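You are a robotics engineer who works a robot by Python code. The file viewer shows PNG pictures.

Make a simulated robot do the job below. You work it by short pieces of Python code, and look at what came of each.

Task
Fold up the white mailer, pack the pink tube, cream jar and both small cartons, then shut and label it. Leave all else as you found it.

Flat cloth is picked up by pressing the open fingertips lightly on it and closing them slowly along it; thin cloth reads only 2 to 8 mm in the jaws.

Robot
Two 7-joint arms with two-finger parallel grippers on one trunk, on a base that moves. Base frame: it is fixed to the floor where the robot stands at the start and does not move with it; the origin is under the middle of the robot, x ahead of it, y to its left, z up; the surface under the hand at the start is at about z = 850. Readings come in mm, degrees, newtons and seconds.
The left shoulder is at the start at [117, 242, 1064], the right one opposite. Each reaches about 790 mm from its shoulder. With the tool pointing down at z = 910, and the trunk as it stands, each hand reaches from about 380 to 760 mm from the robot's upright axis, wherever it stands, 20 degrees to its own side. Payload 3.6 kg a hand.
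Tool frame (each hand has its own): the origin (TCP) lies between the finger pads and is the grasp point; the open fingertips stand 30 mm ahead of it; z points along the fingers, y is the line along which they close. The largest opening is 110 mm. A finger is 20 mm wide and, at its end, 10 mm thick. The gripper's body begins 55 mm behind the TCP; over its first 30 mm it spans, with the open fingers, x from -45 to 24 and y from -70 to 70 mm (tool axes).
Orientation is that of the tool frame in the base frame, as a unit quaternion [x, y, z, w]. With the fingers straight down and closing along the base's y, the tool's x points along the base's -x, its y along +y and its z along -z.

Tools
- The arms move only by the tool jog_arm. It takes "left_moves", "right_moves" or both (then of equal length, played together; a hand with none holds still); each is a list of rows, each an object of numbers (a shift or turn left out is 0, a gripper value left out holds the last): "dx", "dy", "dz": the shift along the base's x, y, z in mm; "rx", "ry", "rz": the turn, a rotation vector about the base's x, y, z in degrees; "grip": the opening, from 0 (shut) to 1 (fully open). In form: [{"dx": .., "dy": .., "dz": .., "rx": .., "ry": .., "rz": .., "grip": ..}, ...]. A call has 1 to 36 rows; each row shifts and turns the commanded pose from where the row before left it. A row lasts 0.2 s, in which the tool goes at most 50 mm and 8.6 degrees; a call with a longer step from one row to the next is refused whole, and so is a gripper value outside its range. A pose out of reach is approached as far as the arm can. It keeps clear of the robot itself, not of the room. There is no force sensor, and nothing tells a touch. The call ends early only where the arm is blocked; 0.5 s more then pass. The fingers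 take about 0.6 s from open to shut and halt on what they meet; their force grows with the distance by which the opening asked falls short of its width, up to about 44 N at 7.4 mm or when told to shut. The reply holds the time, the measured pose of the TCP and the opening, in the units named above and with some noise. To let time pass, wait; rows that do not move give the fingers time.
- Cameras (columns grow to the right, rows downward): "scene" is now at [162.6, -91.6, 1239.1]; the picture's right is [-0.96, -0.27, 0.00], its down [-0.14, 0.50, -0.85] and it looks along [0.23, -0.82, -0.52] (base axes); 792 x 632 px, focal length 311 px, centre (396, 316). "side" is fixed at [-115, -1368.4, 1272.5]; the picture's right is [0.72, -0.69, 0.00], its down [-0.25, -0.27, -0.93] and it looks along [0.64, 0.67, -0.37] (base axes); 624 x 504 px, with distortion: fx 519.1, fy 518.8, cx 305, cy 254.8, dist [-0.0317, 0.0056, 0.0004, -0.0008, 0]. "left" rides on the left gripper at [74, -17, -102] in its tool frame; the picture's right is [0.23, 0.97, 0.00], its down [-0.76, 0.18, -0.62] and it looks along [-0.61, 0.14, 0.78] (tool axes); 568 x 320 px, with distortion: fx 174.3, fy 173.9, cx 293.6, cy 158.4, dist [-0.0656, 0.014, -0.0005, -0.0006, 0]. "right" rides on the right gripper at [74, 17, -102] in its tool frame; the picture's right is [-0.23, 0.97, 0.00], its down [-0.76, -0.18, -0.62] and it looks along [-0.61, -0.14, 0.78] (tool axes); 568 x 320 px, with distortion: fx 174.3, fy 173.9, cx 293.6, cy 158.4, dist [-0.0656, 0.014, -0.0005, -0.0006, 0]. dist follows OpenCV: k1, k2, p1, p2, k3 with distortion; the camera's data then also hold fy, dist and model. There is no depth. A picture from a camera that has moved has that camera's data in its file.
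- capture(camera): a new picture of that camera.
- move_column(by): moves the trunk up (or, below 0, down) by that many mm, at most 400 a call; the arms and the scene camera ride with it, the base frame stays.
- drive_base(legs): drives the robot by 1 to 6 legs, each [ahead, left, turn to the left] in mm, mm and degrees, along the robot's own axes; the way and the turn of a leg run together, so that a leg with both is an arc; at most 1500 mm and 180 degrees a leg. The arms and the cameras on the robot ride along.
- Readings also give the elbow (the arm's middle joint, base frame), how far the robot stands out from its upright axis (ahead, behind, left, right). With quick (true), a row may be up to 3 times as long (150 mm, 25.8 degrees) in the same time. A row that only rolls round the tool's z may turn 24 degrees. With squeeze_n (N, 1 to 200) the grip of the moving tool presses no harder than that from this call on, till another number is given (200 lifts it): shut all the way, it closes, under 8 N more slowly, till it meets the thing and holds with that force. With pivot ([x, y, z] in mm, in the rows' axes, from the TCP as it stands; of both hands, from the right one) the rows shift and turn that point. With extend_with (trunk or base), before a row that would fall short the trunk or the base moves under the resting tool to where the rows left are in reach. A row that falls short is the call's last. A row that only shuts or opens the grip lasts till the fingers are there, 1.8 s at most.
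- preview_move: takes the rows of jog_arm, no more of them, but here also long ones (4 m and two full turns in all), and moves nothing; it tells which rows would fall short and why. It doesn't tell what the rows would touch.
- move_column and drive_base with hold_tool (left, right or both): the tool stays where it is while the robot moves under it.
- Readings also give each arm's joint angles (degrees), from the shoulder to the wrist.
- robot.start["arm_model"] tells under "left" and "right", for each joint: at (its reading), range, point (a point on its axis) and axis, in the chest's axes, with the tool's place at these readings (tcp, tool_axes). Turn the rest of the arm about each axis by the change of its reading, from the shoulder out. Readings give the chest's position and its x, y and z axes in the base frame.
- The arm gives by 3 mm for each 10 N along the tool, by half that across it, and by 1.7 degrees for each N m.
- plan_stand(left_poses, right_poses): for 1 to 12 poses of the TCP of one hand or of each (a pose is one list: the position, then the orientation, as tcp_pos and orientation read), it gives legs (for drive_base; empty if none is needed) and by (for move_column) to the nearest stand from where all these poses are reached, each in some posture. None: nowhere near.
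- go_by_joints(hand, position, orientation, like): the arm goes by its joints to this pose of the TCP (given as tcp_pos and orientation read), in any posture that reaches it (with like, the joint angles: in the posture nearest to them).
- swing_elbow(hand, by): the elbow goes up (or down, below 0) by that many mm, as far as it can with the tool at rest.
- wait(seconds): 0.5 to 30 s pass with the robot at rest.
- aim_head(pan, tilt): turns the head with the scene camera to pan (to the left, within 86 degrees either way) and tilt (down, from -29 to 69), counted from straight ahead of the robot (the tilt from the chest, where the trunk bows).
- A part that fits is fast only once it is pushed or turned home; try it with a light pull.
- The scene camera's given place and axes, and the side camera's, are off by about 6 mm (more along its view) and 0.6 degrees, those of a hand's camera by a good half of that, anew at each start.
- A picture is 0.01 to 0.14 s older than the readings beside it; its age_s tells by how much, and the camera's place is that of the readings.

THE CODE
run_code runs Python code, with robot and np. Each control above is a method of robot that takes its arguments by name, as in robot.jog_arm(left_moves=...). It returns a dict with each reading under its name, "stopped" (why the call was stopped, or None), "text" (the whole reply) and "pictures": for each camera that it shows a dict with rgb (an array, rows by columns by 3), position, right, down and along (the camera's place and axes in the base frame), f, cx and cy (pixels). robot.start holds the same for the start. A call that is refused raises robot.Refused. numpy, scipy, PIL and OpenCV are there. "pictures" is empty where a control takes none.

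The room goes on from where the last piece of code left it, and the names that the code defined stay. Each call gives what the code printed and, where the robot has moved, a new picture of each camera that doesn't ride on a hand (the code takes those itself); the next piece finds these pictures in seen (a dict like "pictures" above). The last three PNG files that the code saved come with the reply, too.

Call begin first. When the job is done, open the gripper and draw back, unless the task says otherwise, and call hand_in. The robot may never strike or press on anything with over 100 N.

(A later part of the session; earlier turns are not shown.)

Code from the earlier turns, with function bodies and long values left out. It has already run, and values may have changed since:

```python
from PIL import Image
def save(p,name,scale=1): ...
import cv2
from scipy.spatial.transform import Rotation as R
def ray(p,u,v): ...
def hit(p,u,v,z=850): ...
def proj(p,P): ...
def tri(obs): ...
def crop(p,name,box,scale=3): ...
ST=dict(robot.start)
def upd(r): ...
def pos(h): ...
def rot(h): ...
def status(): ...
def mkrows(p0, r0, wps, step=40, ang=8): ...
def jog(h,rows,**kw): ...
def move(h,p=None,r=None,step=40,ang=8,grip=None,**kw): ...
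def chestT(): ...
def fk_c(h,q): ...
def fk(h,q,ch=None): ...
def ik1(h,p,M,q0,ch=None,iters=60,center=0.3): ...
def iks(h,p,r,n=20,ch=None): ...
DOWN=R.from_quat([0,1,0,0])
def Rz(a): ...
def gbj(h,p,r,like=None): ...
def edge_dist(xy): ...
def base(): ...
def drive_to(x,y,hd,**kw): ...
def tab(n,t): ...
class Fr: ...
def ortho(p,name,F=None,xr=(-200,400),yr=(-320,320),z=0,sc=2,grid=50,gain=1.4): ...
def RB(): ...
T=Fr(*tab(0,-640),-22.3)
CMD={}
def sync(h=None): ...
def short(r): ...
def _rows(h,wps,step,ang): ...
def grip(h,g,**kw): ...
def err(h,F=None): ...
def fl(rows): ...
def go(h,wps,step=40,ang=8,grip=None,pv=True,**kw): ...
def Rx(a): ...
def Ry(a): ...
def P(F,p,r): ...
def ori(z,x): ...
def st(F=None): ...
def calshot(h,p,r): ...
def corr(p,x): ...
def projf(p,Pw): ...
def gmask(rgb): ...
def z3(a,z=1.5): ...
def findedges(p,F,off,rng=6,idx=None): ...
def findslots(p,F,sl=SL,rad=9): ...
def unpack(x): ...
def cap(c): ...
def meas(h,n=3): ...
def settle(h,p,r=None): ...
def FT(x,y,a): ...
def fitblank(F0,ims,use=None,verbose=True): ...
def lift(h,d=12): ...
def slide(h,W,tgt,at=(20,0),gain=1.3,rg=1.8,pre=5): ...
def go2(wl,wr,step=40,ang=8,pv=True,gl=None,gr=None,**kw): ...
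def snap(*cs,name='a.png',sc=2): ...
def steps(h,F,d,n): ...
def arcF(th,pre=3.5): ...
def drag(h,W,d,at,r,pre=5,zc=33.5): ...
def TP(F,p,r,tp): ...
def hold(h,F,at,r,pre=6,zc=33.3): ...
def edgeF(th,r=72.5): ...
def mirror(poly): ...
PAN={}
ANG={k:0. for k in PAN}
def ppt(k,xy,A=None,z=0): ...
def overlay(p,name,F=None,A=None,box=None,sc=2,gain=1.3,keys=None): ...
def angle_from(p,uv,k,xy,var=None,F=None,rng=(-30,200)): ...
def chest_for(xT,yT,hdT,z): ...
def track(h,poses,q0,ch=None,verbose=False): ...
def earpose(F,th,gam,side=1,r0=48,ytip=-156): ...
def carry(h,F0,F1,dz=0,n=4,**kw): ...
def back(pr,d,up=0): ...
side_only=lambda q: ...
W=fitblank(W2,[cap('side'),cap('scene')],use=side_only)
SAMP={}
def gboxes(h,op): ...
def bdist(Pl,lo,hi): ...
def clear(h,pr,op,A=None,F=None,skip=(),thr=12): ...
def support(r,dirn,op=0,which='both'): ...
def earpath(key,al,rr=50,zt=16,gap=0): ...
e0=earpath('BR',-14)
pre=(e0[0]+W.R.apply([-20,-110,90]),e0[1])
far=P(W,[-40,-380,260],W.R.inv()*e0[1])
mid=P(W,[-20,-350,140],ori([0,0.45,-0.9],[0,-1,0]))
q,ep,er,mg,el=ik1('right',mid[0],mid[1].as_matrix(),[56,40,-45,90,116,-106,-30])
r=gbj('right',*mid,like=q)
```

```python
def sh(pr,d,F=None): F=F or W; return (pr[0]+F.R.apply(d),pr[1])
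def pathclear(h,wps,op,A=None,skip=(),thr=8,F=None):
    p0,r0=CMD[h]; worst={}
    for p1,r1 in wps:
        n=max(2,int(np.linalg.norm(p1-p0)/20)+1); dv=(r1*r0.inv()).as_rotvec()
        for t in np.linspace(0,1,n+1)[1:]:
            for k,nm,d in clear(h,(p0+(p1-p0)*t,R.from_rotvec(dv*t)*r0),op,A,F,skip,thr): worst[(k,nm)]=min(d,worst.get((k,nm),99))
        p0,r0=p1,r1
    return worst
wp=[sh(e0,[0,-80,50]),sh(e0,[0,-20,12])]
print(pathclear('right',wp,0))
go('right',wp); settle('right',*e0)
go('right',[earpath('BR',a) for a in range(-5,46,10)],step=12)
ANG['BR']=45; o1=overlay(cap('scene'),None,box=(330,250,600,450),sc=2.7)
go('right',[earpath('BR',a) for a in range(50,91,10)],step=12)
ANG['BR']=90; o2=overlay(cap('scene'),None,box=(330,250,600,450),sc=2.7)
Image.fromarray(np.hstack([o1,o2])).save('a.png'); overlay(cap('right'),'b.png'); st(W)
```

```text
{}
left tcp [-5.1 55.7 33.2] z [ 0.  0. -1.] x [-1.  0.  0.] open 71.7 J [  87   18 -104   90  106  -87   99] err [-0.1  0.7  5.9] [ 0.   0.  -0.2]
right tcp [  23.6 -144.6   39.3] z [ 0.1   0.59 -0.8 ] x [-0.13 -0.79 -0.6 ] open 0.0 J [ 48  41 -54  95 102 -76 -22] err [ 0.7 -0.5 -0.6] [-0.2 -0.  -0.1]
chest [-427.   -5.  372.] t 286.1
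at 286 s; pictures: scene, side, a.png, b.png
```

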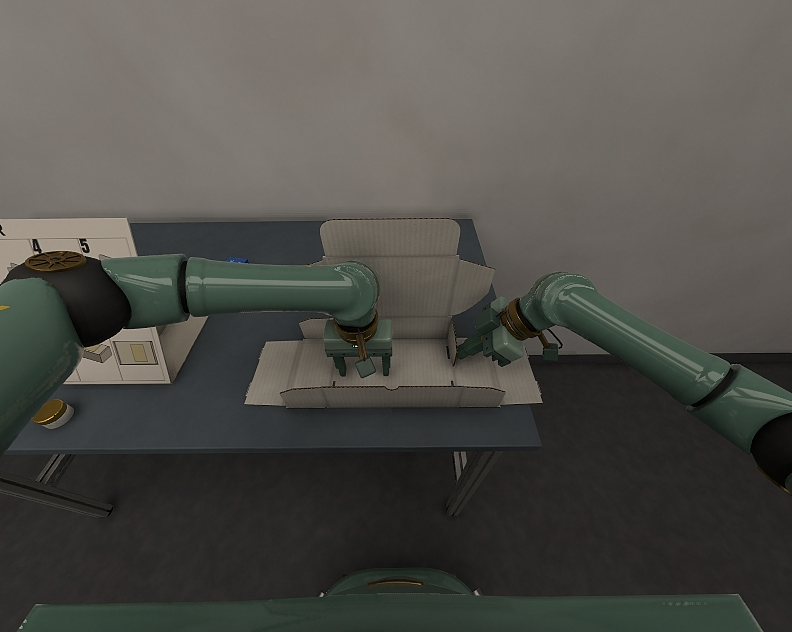

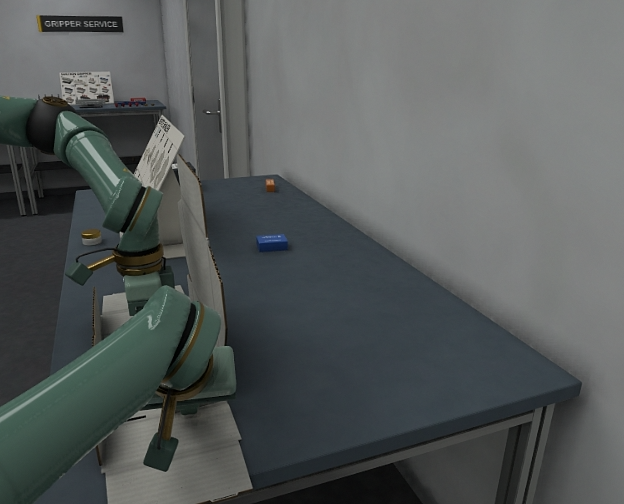

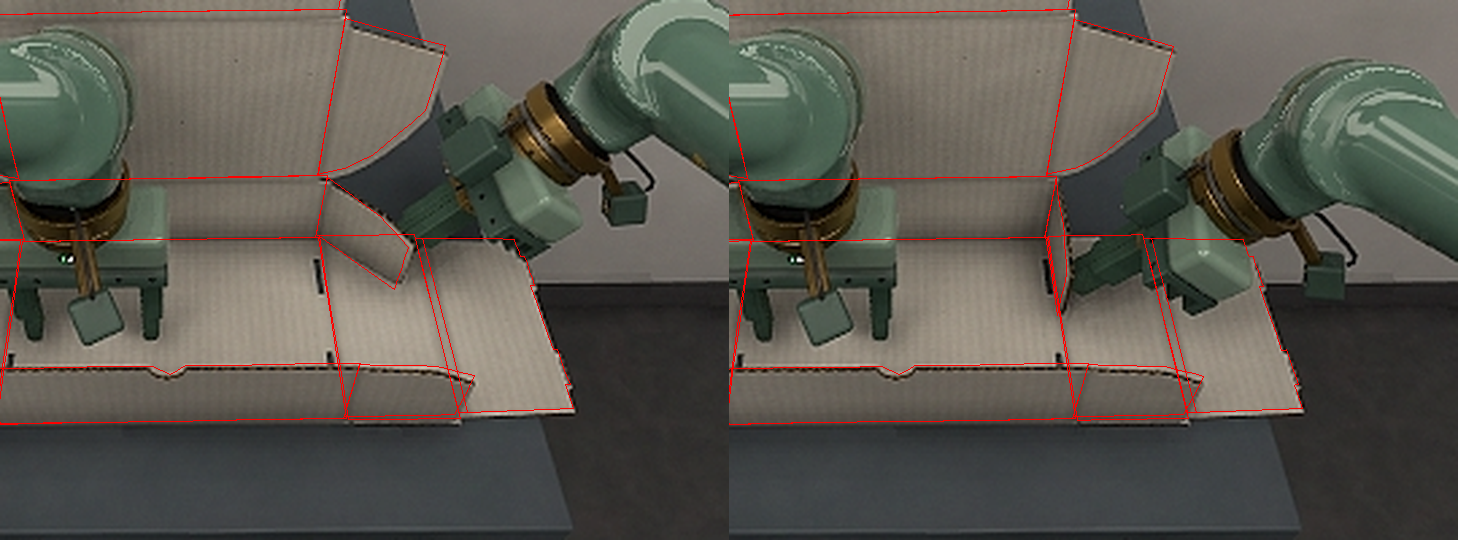

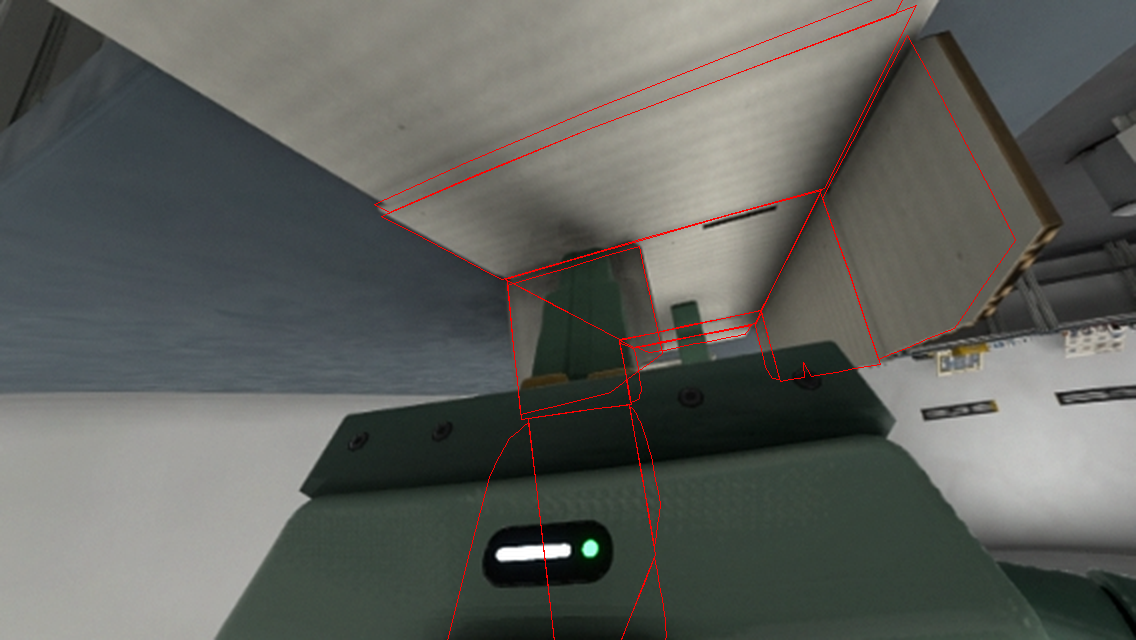

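```python
W=fitblank(W,[cap('scene'),cap('right')],use=side_only)
go('right',[earpath('BR',a) for a in list(range(98,135,9))+[136]],step=12)
ANG['BR']=136; o1=overlay(cap('scene'),None,box=(330,250,600,450),sc=2.7)
go('right',[earpath('BR',a) for a in range(125,54,-10)],step=14)
ANG['BR']=88; o2=overlay(cap('scene'),None,box=(330,250,600,450),sc=2.7)
Image.fromarray(np.hstack([o1,o2])).save('a.png'); overlay(cap('right'),'b.png'); st(W)
```

```text
blank at T [131.9  -3. ] -1.16 [(31, 3), (10, 1)] med 0.26
left tcp [-4.7 55.8 33.2] z [ 0.  0. -1.] x [-1.   -0.01 -0.  ] open 71.7 J [  87   18 -104   90  106  -87   99] err [-0.1  0.7  5.9] [ 0.  -0.1 -0.2]
right tcp [  44.3 -176.    38.2] z [-0.04  0.64 -0.77] x [ 0.04 -0.77 -0.64] open 0.0 J [ 52  40 -52  82 117 -85 -42] err [-0.1 -2.3 -0.9] [ 0.1 -0.1  0.1]
chest [-426.  -10.  372.] t 290.1
at 290 s; pictures: scene, side, a.png, b.png
```

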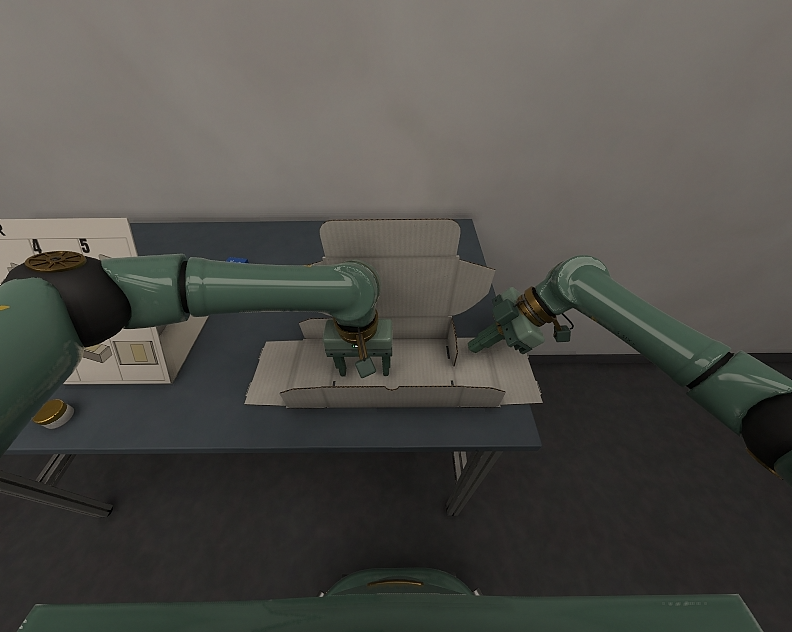

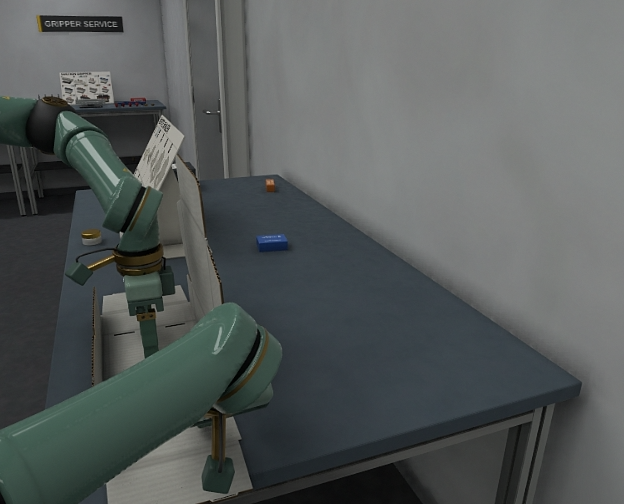

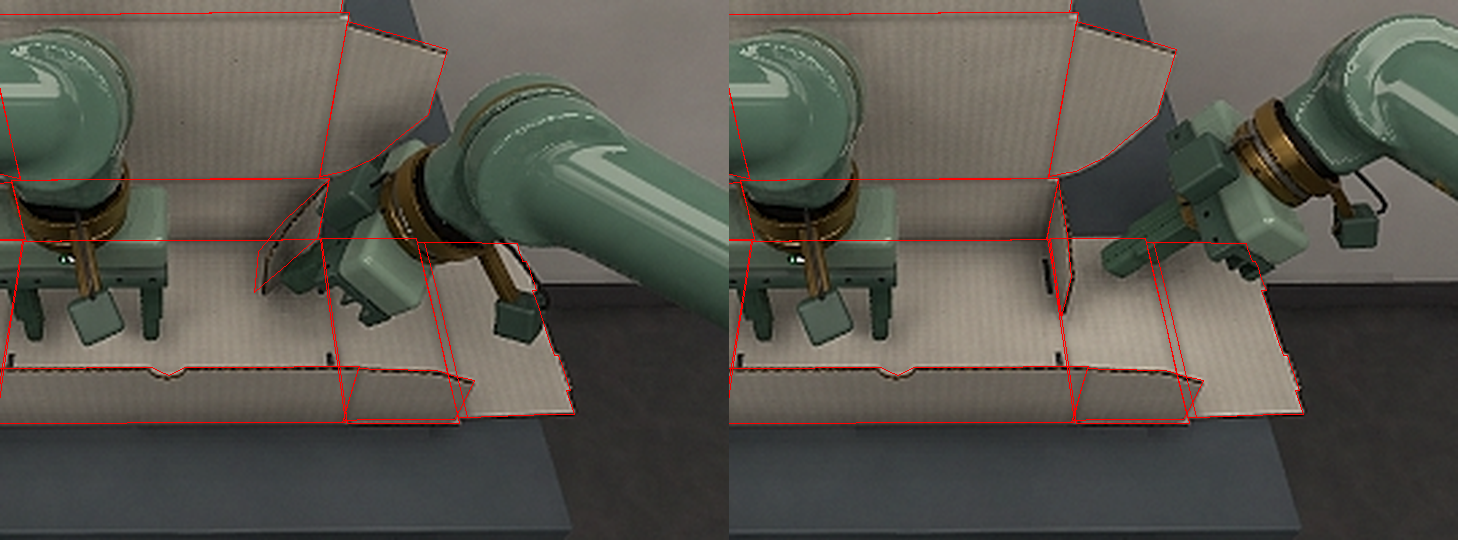

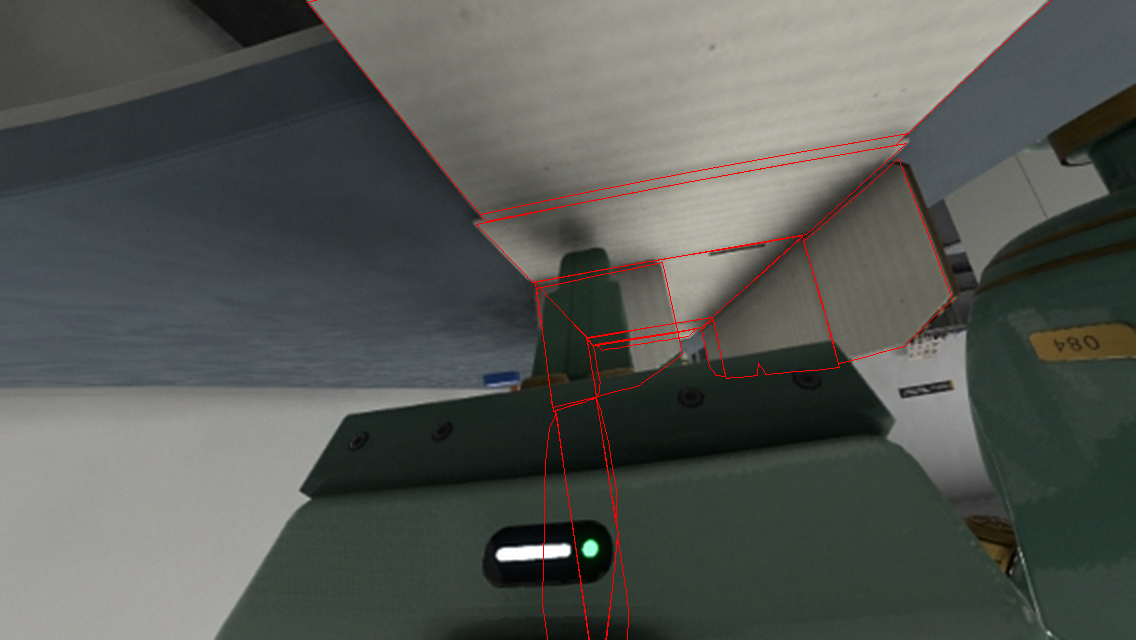

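```python
e0=earpath('FR',-16)
wp=[sh(earpath('BR',55),[-20,-60,90]),sh(e0,[10,-60,100]),sh(e0,[0,-15,40]),sh(e0,[0,0,10])]
print(pathclear('right',wp,0))
go('right',wp); settle('right',*e0)
go('right',[earpath('FR',a) for a in list(range(-5,135,10))+[136]],step=12)
ANG['FR']=136; o1=overlay(cap('scene'),None,box=(330,250,600,450),sc=2.7)
go('right',[earpath('FR',a) for a in range(125,54,-10)],step=14)
go('right',[sh(CMD['right'],[0,-60,110])])
ANG['FR']=88; o2=overlay(cap('scene'),None,box=(330,250,600,450),sc=2.7)
Image.fromarray(np.hstack([o1,o2])).save('a.png'); overlay(cap('right'),'b.png'); st(W)
```

```text
{}
left tcp [-4.3 55.7 33.2] z [ 0. -0. -1.] x [-1.   -0.01 -0.  ] open 71.7 J [  87   18 -104   90  106  -87   99] err [0.4 0.6 5.9] [-0.1 -0.1  0. ]
right tcp [ -46.6 -228.8  155.6] z [ 0.09  0.36 -0.93] x [-0.23 -0.9  -0.37] open 0.0 J [ 64  63 -58 122 114 -94   8] err [-0.1 -3.1  1.8] [-0.3 -0.   0.2]
chest [-426.  -10.  372.] t 300.7
at 301 s; pictures: scene, side, a.png, b.png
```

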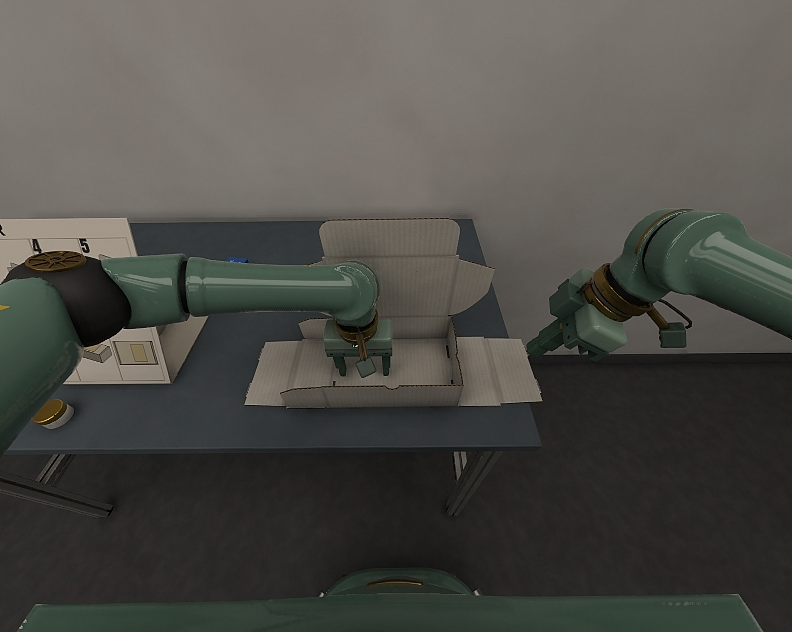

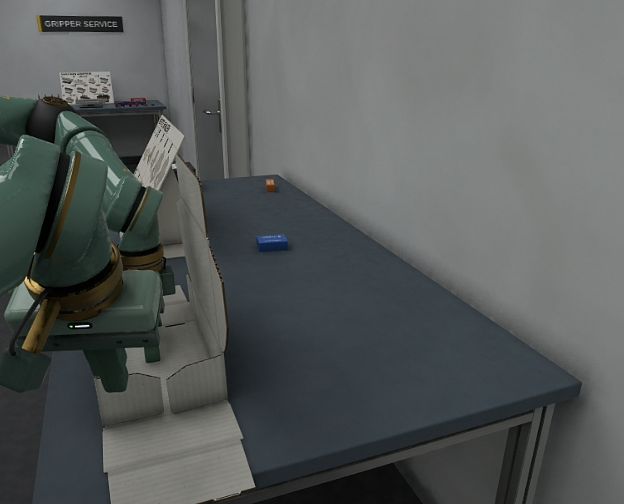

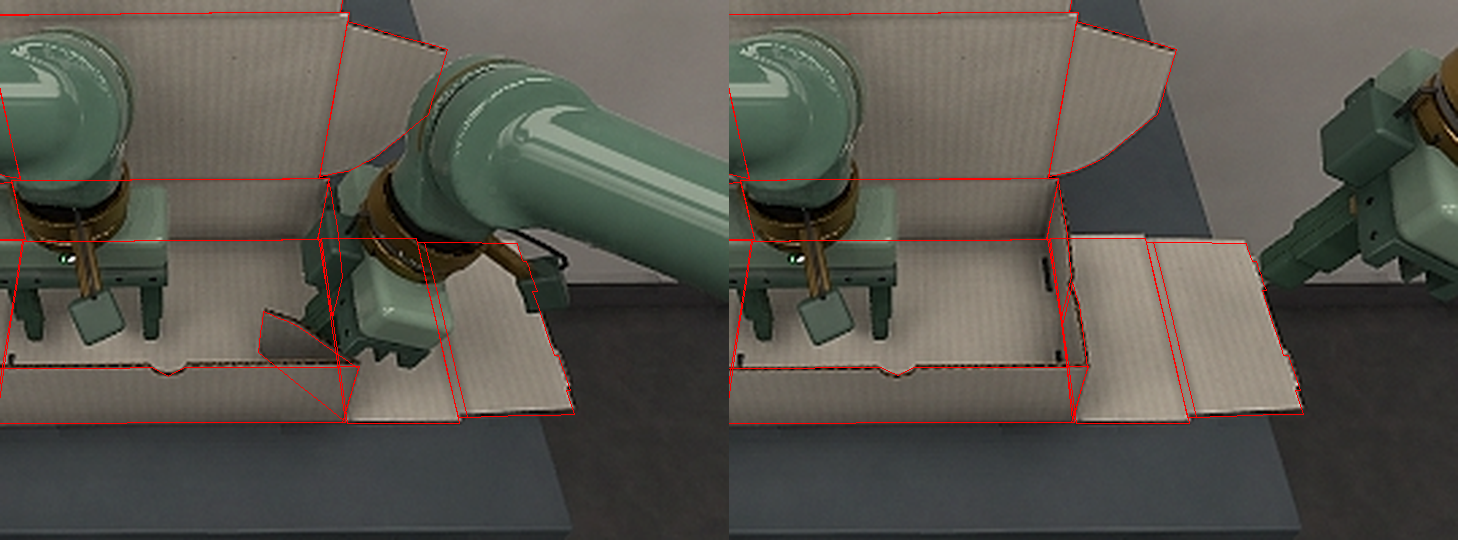

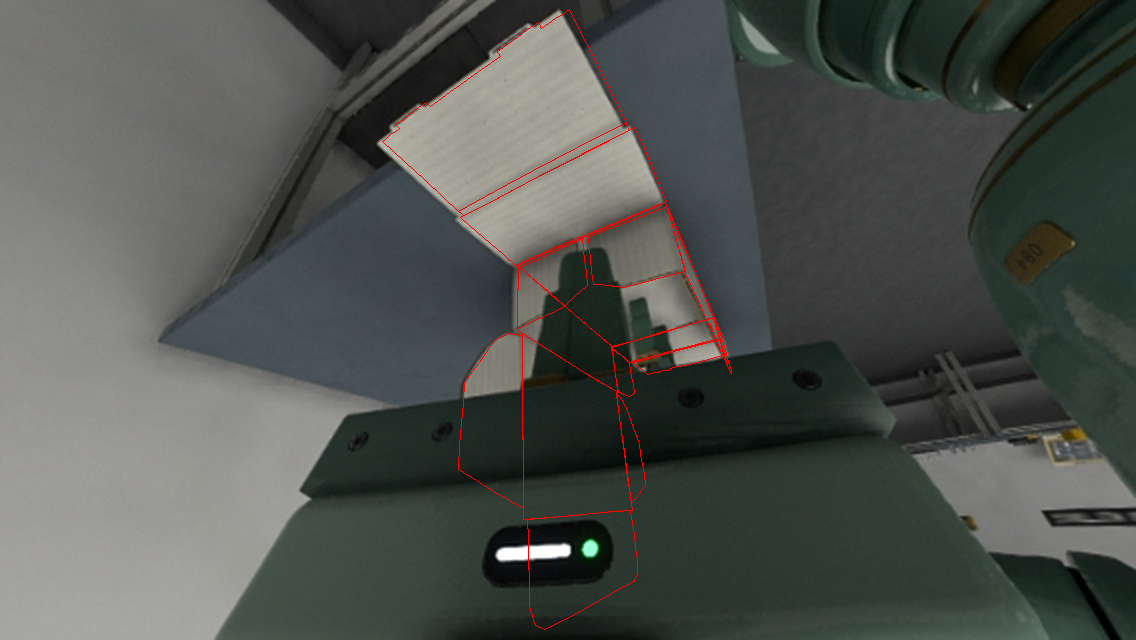

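```python
def board_dist(Pw):
    q=T.l(Pw); tri_=np.array([[107,0],[268,262],[299,0]],'f'); out=[]
    for x,y,z in np.atleast_2d(q):
        d=max(0,-cv2.pointPolygonTest(tri_,(float(x),float(z)),True)); dy=max(0,415-y,y-845); out.append(np.hypot(d,dy))
    return np.array(out)
def arm_board(h,q,ch=None):
    p,M,pt,_=fk(h,q,ch); seg=np.vstack([np.linspace(pt[3],pt[5],8),np.linspace(pt[5],p,6)]); cam=p+M@[84,0,-112]
    return round(min(board_dist(seg).min()-55,board_dist(cam).min()-30))
lift('left',16); go('left',[P(W,[-15,55,130],DOWN)])
go('left',[P(W,[-60,230,150],ori([0,-0.4,-0.9],[0,1,0]))],grip=0)
W=fitblank(W,[cap('scene'),cap('left')],use=side_only)
for key in('BL','FL'):
    ps=[earpath(key,a) for a in range(-14,140,12)]
    w,o=track('left',ps,ST['left_joint angles']); print(key,round(w),[arm_board('left',q) for q in o])
go('right',[P(W,[-40,-70,150],DOWN)],grip=0.65)
go('right',[P(W,[-5,-52,120],DOWN)])
print(clear('right',P(W,[-5,-52,32],DOWN),72,skip=[('base','t')],thr=20))
hold('right',W,(-5,-52),DOWN,pre=7); st(W)
```

```text
blank at T [133.2  -2.6] -0.53 [(38, 4), (17, 1)] med 0.26
BL 43 [56, 51, 49, 50, 54, 62, 73, 88, 102, 117, 134, 148, 157]
FL 15 [189, 181, 169, 158, 149, 142, 139, 140, 144, 149, 155, 163, 168]
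[('BR', 'tipB', 18), ('BR', 'fB', 13), ('FR', 'tipB', 18), ('FR', 'fB', 13), ('SR', 'tipB', 19)]
hold [1.3 0.5 6.9]
left tcp [-58.9 231.8 149.7] z [-0.   -0.4  -0.91] x [ 0.01  0.91 -0.4 ] open 0.0 J [ 80  66 -78 117 123 -85 -18] err [-0.1  1.5 -0.3] [ 0.1 -0.1  0. ]
right tcp [ -3.7 -51.5  33.2] z [-0.  0. -1.] x [-1.  0.  0.] open 71.2 J [  76   18  -88   88  102 -102  103] err [1.3 0.5 6.9] [ 0.1  0.1 -0.1]
chest [-428.   -6.  371.] t 313.2
at 313 s; pictures: scene, side
```

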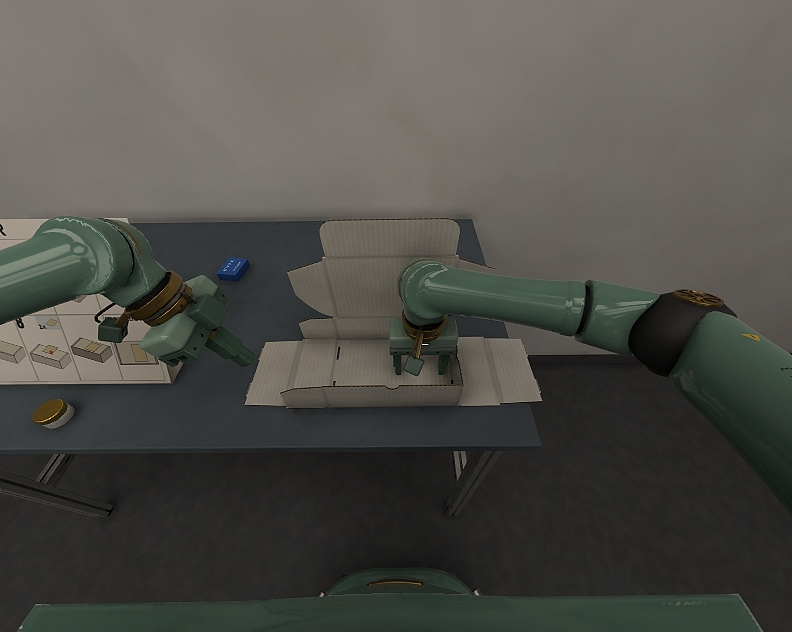

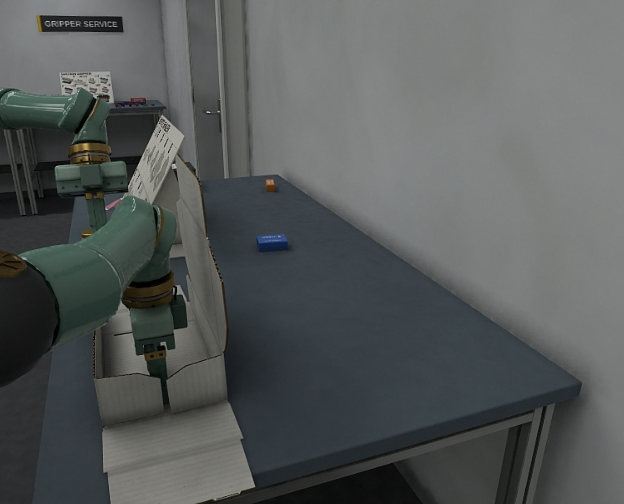

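```python
e0=earpath('BL',-14)
wp=[sh(e0,[-80,35,45]),sh(e0,[-25,28,38]),sh(e0,[0,16,25])]
print(pathclear('left',wp,0,thr=12))
w,o=track('left',wp+[e0],ST['left_joint angles']); print(w,[arm_board('left',q) for q in o])
```

```text
{('BL', 'tipA'): 0, ('BL', 'tipB'): -1}
33.79582415818888 [39, 31, 40, 55]
at 313 s; pictures: none, as the robot has not moved
```

```python
rU=ori([0,-0.45,-0.9],[0,1,0])
wp=[TP(W,[30,205,85],rU,[0,0,30]),TP(W,[105,205,80],rU,[0,0,30]),sh(e0,[0,14,25])]
pc=pathclear('left',wp,0,thr=12); print(pc)
w,o=track('left',wp+[e0],ST['left_joint angles']); ab=[arm_board('left',q) for q in o]; print(w,ab)
if not pc and min(ab)>25:
    for x_ in wp:
        go('left',[x_]); print(arm_board('left',ST['left_joint angles']))
    settle('left',*e0); print(arm_board('left',ST['left_joint angles']))
    go('left',[earpath('BL',a) for a in list(range(-5,135,10))+[136]],step=12)
    ANG['BL']=136; o1=overlay(cap('scene'),None,box=(200,250,470,450),sc=2.7)
    go('left',[earpath('BL',a) for a in range(125,54,-10)],step=14)
    ANG['BL']=88; o2=overlay(cap('scene'),None,box=(200,250,470,450),sc=2.7)
    Image.fromarray(np.hstack([o1,o2])).save('a.png'); st(W)
```

```text
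{}
38.22375652748532 [55, 45, 40, 55]
53
45
37
52
left tcp [ 44.9 175.6  41.8] z [-0.03 -0.64 -0.77] x [ 0.05  0.77 -0.64] open 0.0 J [ 65  43 -74  79 128 -74 -51] err [0.4 1.9 2.7] [ 0.1 -0.2 -0.2]
right tcp [ -3.6 -51.4  33.2] z [-0. -0. -1.] x [-1.  0.  0.] open 71.4 J [  76   18  -88   88  102 -102  103] err [1.4 0.6 6.9] [-0.   0.1 -0.1]
chest [-430.   -5.  371.] t 323.2
at 323 s; pictures: scene, side, a.png
```

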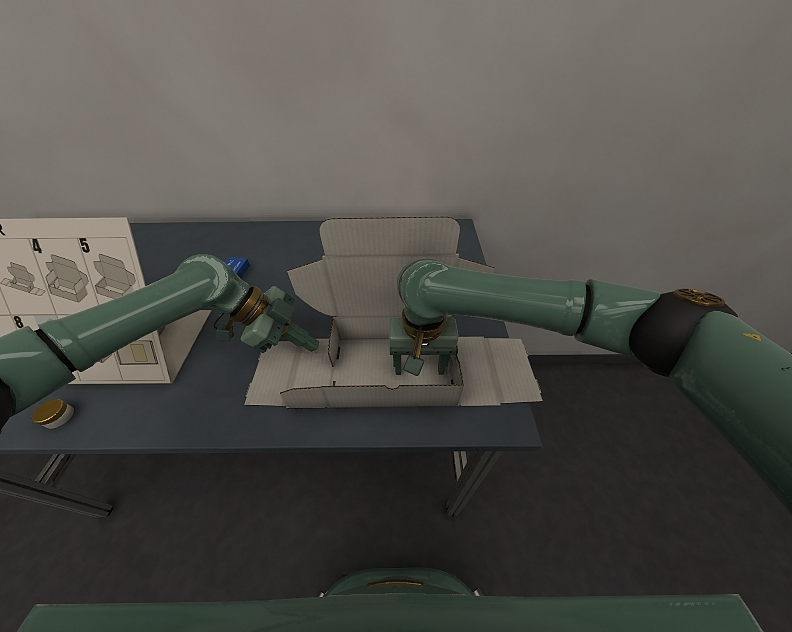

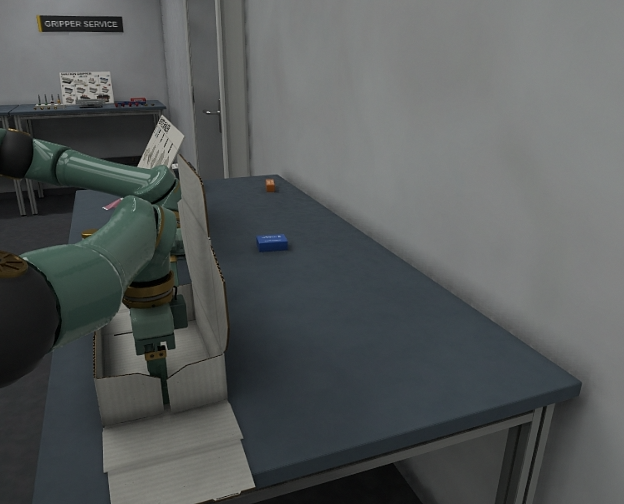

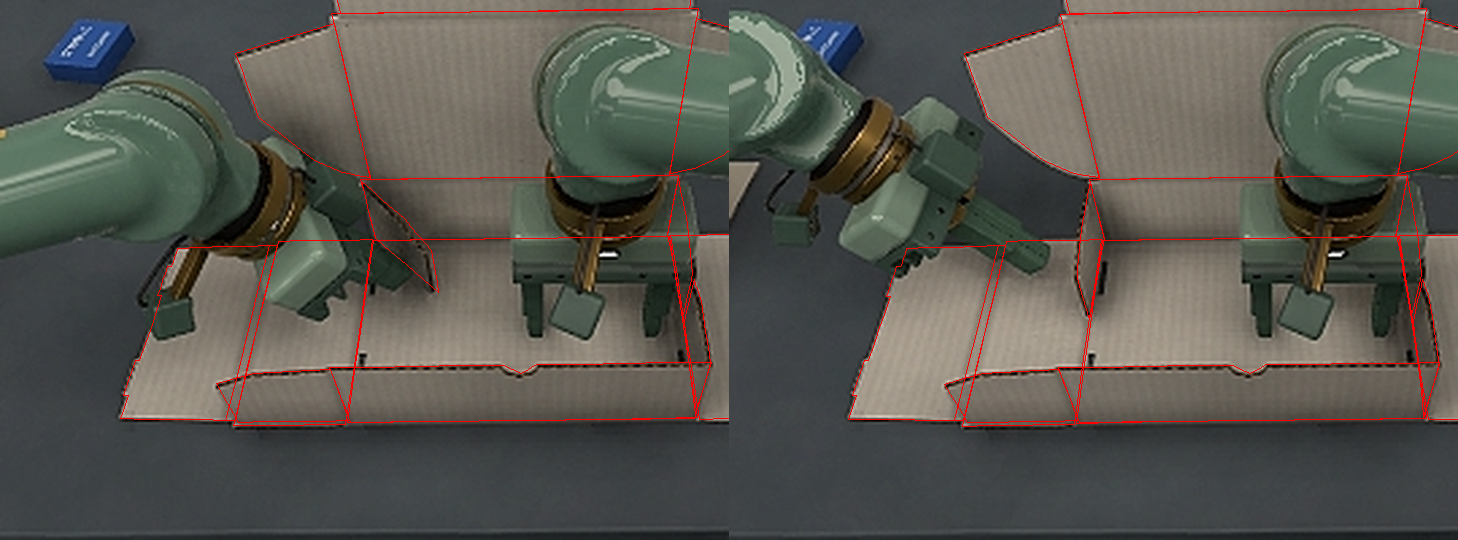

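```python
e0=earpath('FL',-16)
wp=[sh(earpath('BL',55),[-50,25,95]),sh(e0,[10,30,100]),sh(e0,[0,10,40]),sh(e0,[0,0,10])]
pc=pathclear('left',wp,0); print(pc)
assert not pc
go('left',wp); settle('left',*e0)
go('left',[earpath('FL',a) for a in list(range(-5,135,10))+[137]],step=12)
ANG['FL']=137; o1=overlay(cap('scene'),None,box=(200,250,470,450),sc=2.7)
go('left',[earpath('FL',a) for a in range(125,54,-10)],step=14)
go('left',[sh(CMD['left'],[0,50,110])])
ANG['FL']=88; o2=overlay(cap('scene'),None,box=(200,250,470,450),sc=2.7)
Image.fromarray(np.hstack([o1,o2])).save('a.png'); overlay(cap('left'),'b.png'); st(W)
```

```text
{}
left tcp [-48.1 218.1 152.9] z [ 0.1  -0.36 -0.93] x [-0.23  0.9  -0.38] open 0.0 J [ 84  64 -83 120 114 -81   1] err [-1.7  2.4 -0.9] [-0.  -0.1 -0.3]
right tcp [ -3.4 -51.3  33.2] z [ 0.  0. -1.] x [-1.  0.  0.] open 71.4 J [  76   18  -88   88  102 -102  103] err [1.6 0.7 6.9] [ 0.   0.  -0.1]
chest [-427.   -6.  372.] t 333.2
at 333 s; pictures: scene, side, a.png, b.png
```

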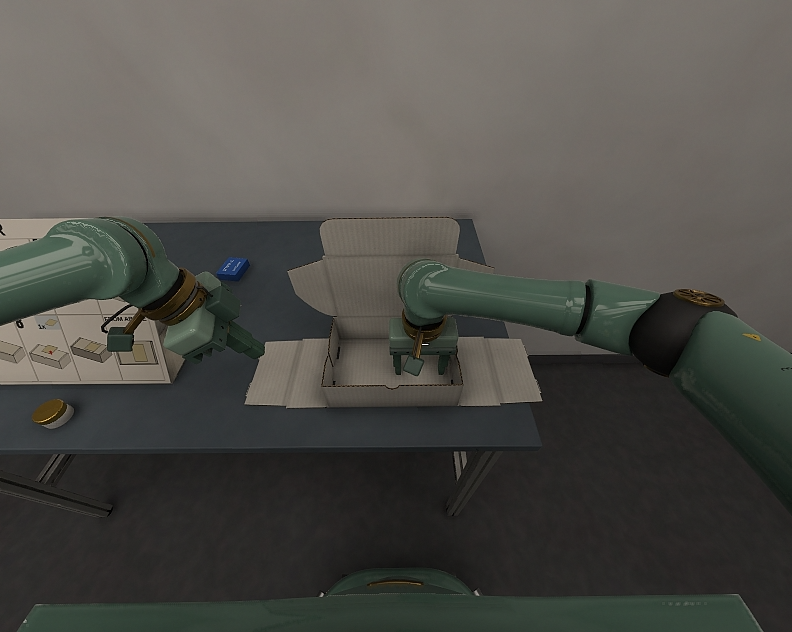

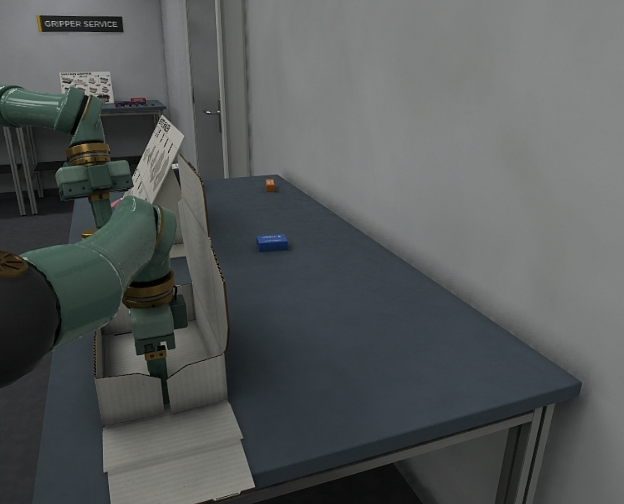

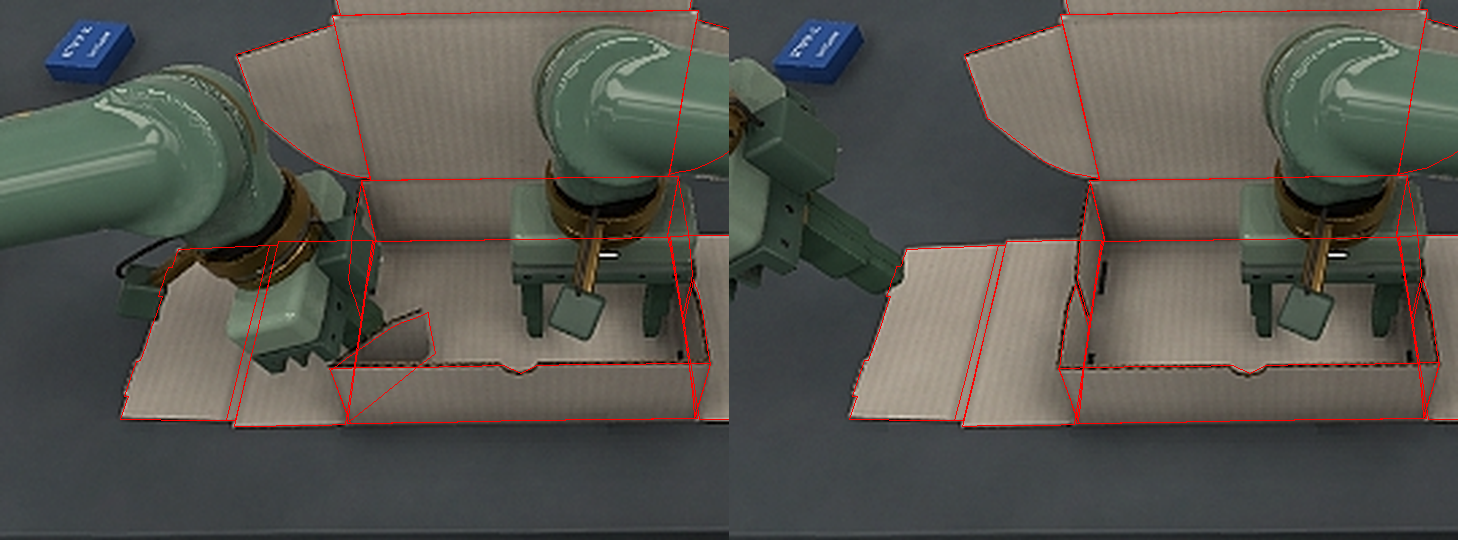

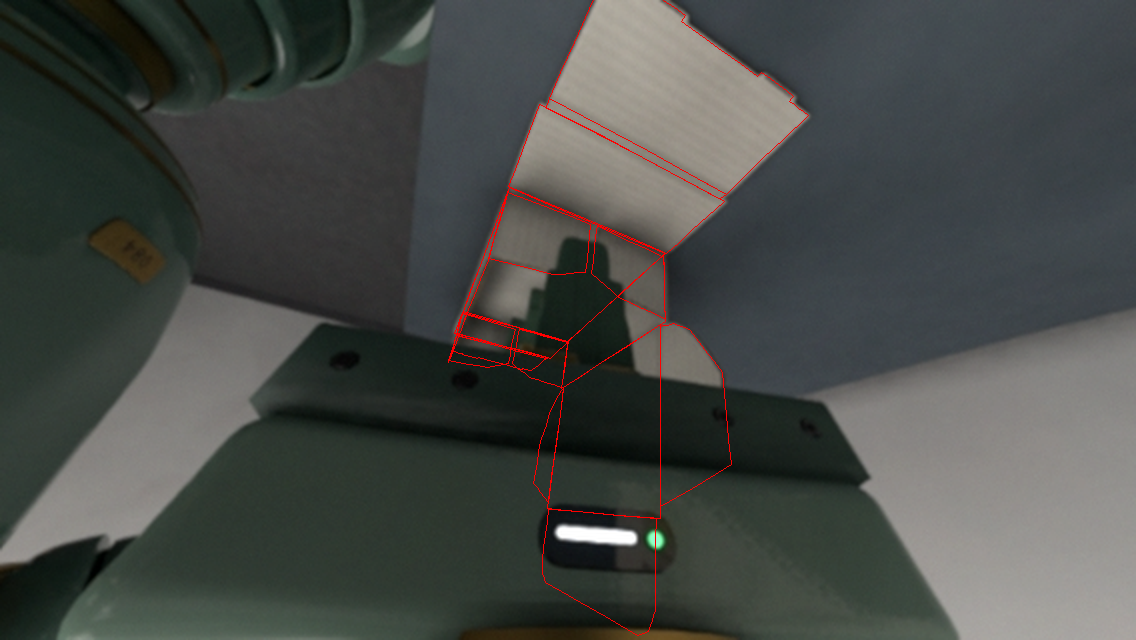

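```python
ANG.update(BL=86,FL=86)
lift('right',16); go('right',[P(W,[-15,-52,130],DOWN)])
go('right',[P(W,[-20,-250,150],ori([0,0.4,-0.9],[0,-1,0]))],grip=0)
go('left',[P(W,[-30,62,150],DOWN)],grip=0.55)
go('left',[P(W,[-8,62,120],DOWN)])
print(clear('left',P(W,[-8,62,32],DOWN),61,skip=[('base','t')],thr=20))
hold('left',W,(-8,62),DOWN,pre=8)
go('right',[P(W,[55,-250,70],ori([0,0.85,-0.5],[0,0,1]))] if False else [P(W,[50,-260,60],ori([0,0.6,-0.8],[0,-1,0]))],grip=1)
pr_=cap('right'); W=fitblank(W,[cap('scene'),pr_],use=side_only)
overlay(pr_,'a.png',sc=2.4); overlay(cap('side'),'b.png',box=(50,130,350,504),sc=2.6); st(W)
```

```text
[('BL', 'tipA', 17), ('BL', 'fA', 12), ('FL', 'tipA', 16), ('FL', 'fA', 11), ('FL', 'rail', 18), ('SL', 'tipA', 15)]
hold [0.2 1.2 7.8]
blank at T [134.3  -3.3] -0.64 [(34, 3), (19, 0)] med 0.41
left tcp [-9.  63.8 33. ] z [ 0.  0. -1.] x [-1. -0. -0.] open 60.4 J [  88   20 -105   91  106  -86   99] err [0.3 1.1 7.7] [ 0.  -0.1  0.1]
right tcp [  48.7 -258.7   57.9] z [-0.01  0.6  -0.8 ] x [ 0.  -0.8 -0.6] open 110.0 J [ 53  46 -49  79 124 -93 -44] err [-0.6  0.5 -2.1] [0.2 0.2 0.3]
chest [-429.   -6.  371.] t 345.8
at 346 s; pictures: scene, side, a.png, b.png
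```

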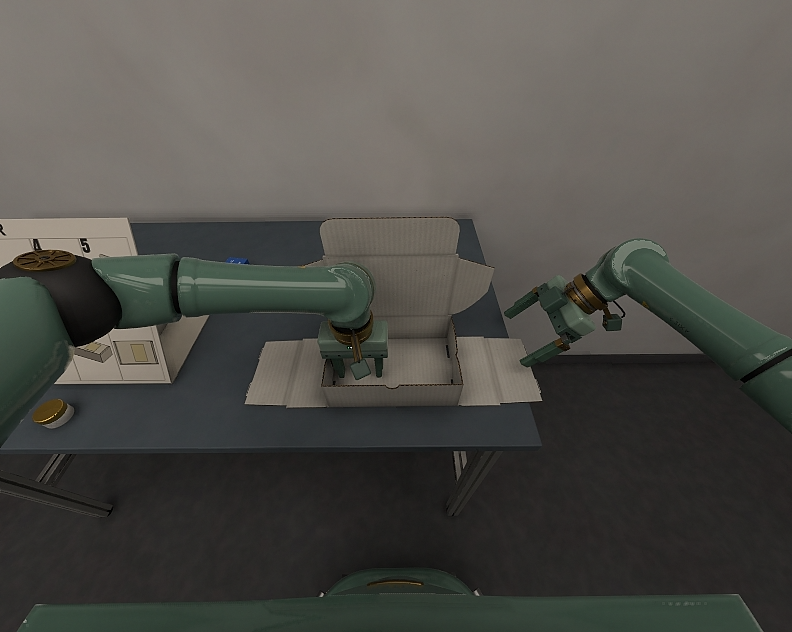

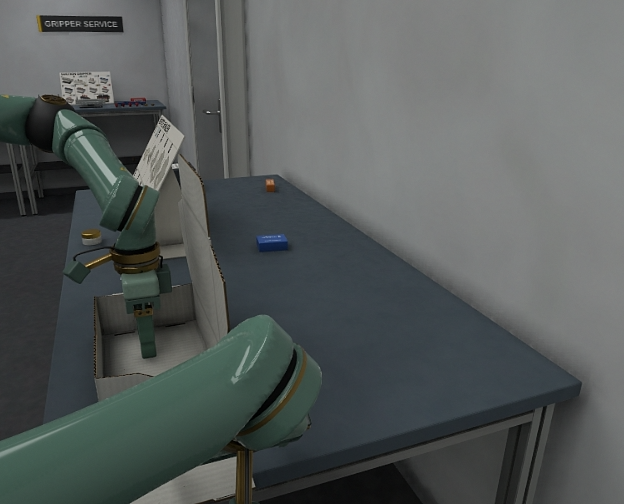

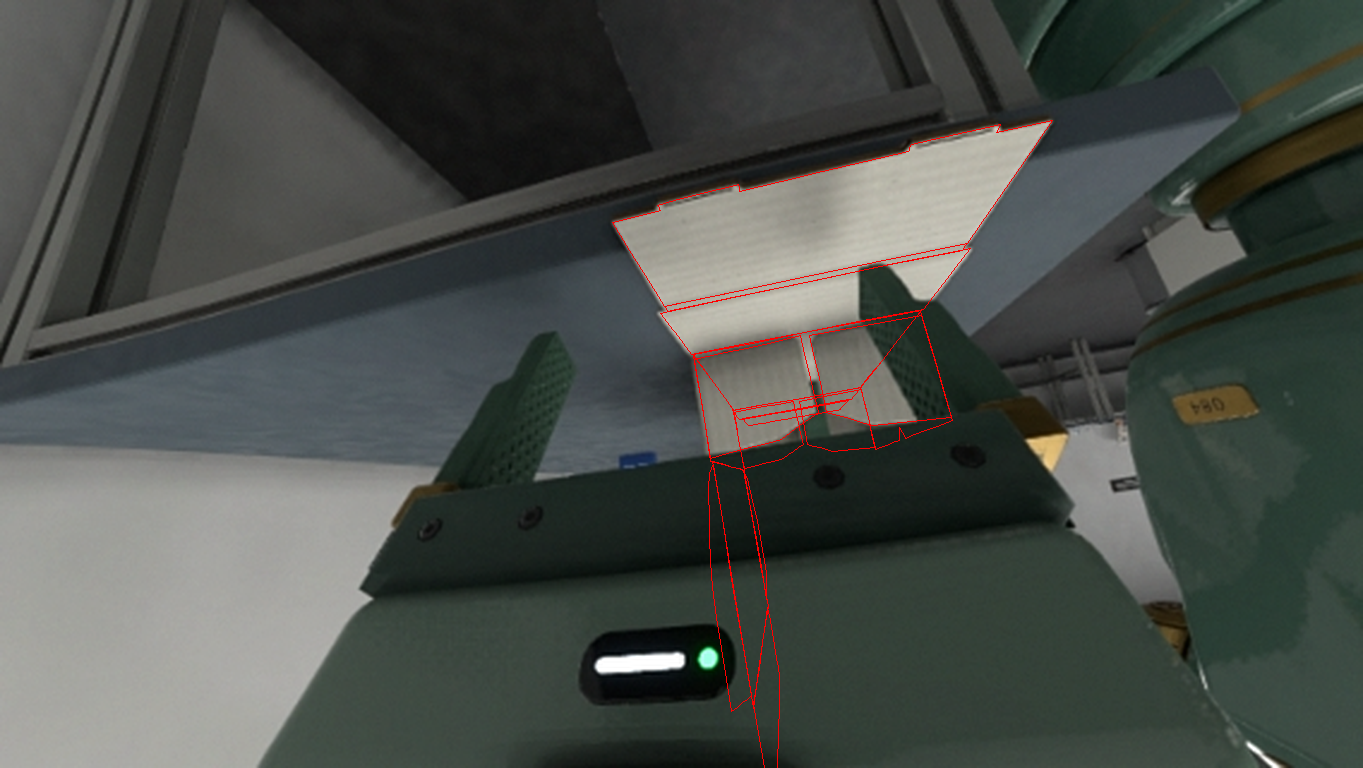

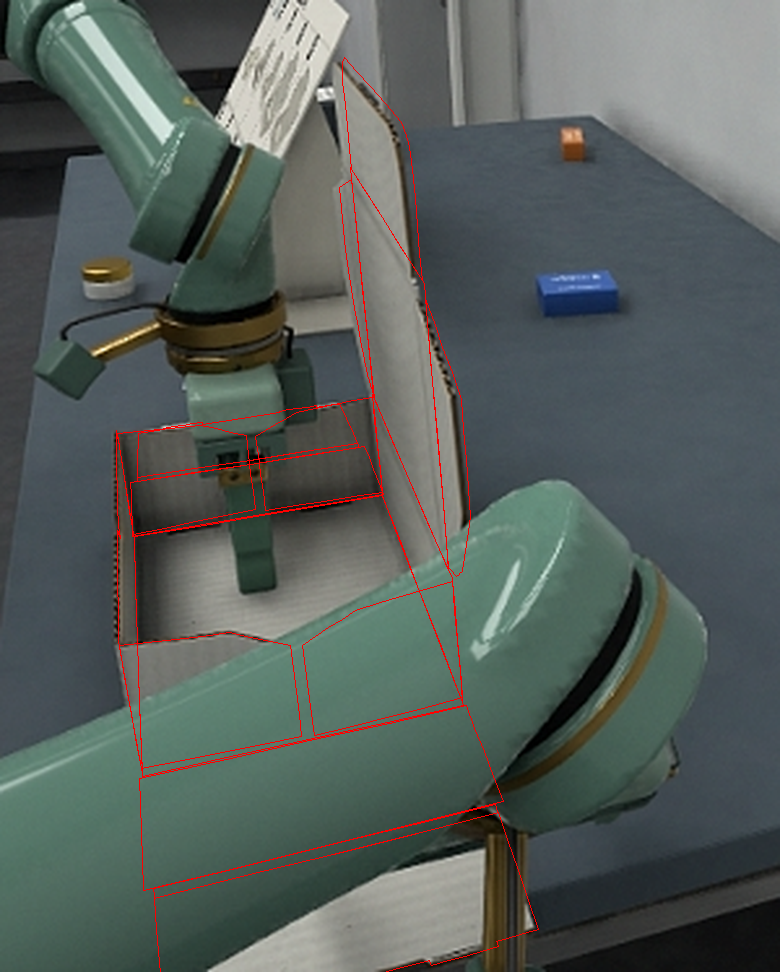

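```python
lift('left',10); go('left',[P(W,[33,62,44],DOWN)],step=8); hold('left',W,(33,62),DOWN,pre=8)
def chain(a,b,r):
    a=np.radians(a);b=np.radians(b); d=lambda t:np.array([np.cos(t),np.sin(t)])
    H2=np.array([117,2.6])+74*d(a)+6*d(a+b/2); n=np.array([np.sin(a+b),-np.cos(a+b)])
    return H2+r*d(a+b)+2.7*n,n,d(a+b)
def sidepose(sy,a,b,phi,w=0,r=51,X=0,F=None,uo=None):
    """inner finger touches the inner panel; returns pose, opening"""
    f=np.radians(phi); z=np.array([-np.sin(f),-np.cos(f)]); e=np.array([np.cos(f),-np.sin(f)])
    if a+b<90-phi:
        C,n,d=chain(a,b,71); tipback=C+z*(71-r); pad=tipback+10*e
    else:
        C,n,d=chain(a,b,r); pad=C+10*e if e@n>0 else C
        if b>60: pad=pad+d*0
    if uo is not None: w=max(0,(uo-pad[0])/e[0])
    tcp=pad+e*w/2-30*z
    return P(F or W,[X,sy*tcp[0],tcp[1]],Rx(-sy*phi)*DOWN),w
def nat(a): return 0.9*min(a,0.23*a+16.5)
def ph1(sy,a,**k):
    b=nat(a); phi=np.interp(a+b,[70,125],[45,18]); return sidepose(sy,a,b,phi,**k)[0]
def setside(k,a,b,A=None):
    A=ANG if A is None else A; A['S'+k]=a;A['P'+k]=b/2;A['I'+k]=b/2; return A
ANG['B']=90
for a in(0,10,20,30,45,60,75,90):
    print(a,clear('right',ph1(-1,a),0,setside('R',a,nat(a),dict(ANG)),skip=[('IR','t')]))
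for b,phi,uo in((45,12,None),(60,6,135),(75,0,140),(90,0,138),(105,0,124),(135,0,121),(165,0,121),(178,0,121)):
    pr,w=sidepose(-1,90,b,phi,uo=uo); print(b,W.l(pr[0]).round(),round(w),clear('right',pr,w,setside('R',90,b,dict(ANG)),skip=[('IR','t')]))
s0=sh(ph1(-1,0),[0,0,-14])
w,o=track('right',[sh(s0,[0,-40,30]),s0]+[ph1(-1,a) for a in range(0,91,15)]+[sidepose(-1,90,90,0,uo=138)[0],sidepose(-1,90,178,0,uo=121)[0]],ST['right_joint angles'],verbose=True)
overlay(cap('side'),'b.png',box=(50,130,350,504),sc=2.6)
```

```text
hold [-0.1  0.8  7.5]
0 [('IR', 'fA', 9)]
10 [('IR', 'fA', 10)]
20 [('IR', 'fA', 11)]
30 [('IR', 'fA', 11)]
45 []
60 []
75 []
90 []
45 [  0. -97. 147.] 0 []
60 [   0. -111.  136.] 54 []
75 [   0. -107.  127.] 65 []
90 [  -0. -105.  114.] 66 []
105 [  0. -93. 100.] 62 [('SR', 'tipB', 7), ('PR', 'tipB', 7)]
135 [  0. -97.  75.] 48 [('BR', 'tipB', 4), ('FR', 'tipB', 4), ('SR', 'tipB', 4), ('SR', 'fB', 4), ('PR', 'tipB', 4), ('PR', 'fB', 4), ('IR', 'fB', 10)]
165 [  -0. -108.   59.] 26 [('BR', 'tipB', 4), ('BR', 'fB', 5), ('FR', 'tipB', 4), ('FR', 'fB', 5), ('SR', 'tipB', 4), ('SR', 'fB', 4), ('PR', 'fB', 4), ('IR', 'fA', 11), ('IR', 'fB', 10)]
178 [  -0. -114.   56.] 14 [('BR', 'tipA', 10), ('BR', 'tipB', 4), ('BR', 'fA', 10), ('BR', 'fB', 4), ('FR', 'tipA', 10), ('FR', 'tipB', 4), ('FR', 'fA', 10), ('FR', 'fB', 4), ('SR', 'tipA', 10), ('SR', 'tipB', 4), ('SR', 'fA', 10), ('SR', 'fB', 4), ('PR', 'fA', 4), ('PR', 'fB', 4), ('IR', 'fA', 4), ('IR', 'fB', 10)]
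[  32.   47.  -24.   76.  127. -102.   34.] 37 [-159. -464.  179.]
[ 30.  41. -24.  76. 120. -98.  34.] 44 [-157. -440.  156.]
[ 30.  42. -23.  78. 121. -99.  37.] 43 [-158. -444.  159.]
[  33.   46.  -25.   87.  125. -100.   46.] 39 [-155. -462.  179.]
[ 37.  48. -28.  94. 127. -99.  54.] 37 [-145. -468.  194.]
[ 41.  48. -32.  98. 126. -97.  59.] 38 [-133. -468.  203.]
[ 53.  47. -43. 103. 121. -98.  72.] 41 [-102. -462.  227.]
[ 65.  44. -57. 105. 117. -99.  84.] 39 [ -63. -443.  256.]
[  76.   37.  -70.  103.  115. -101.   94.] 41 [ -26. -411.  285.]
[  86.   28.  -88.   98.  114. -107.  104.] 46 [   6. -368.  316.]
[  79.   28.  -88.   95.  105. -102.   99.] 49 [  -4. -370.  282.]
at 350 s; pictures: scene, side, b.png
```

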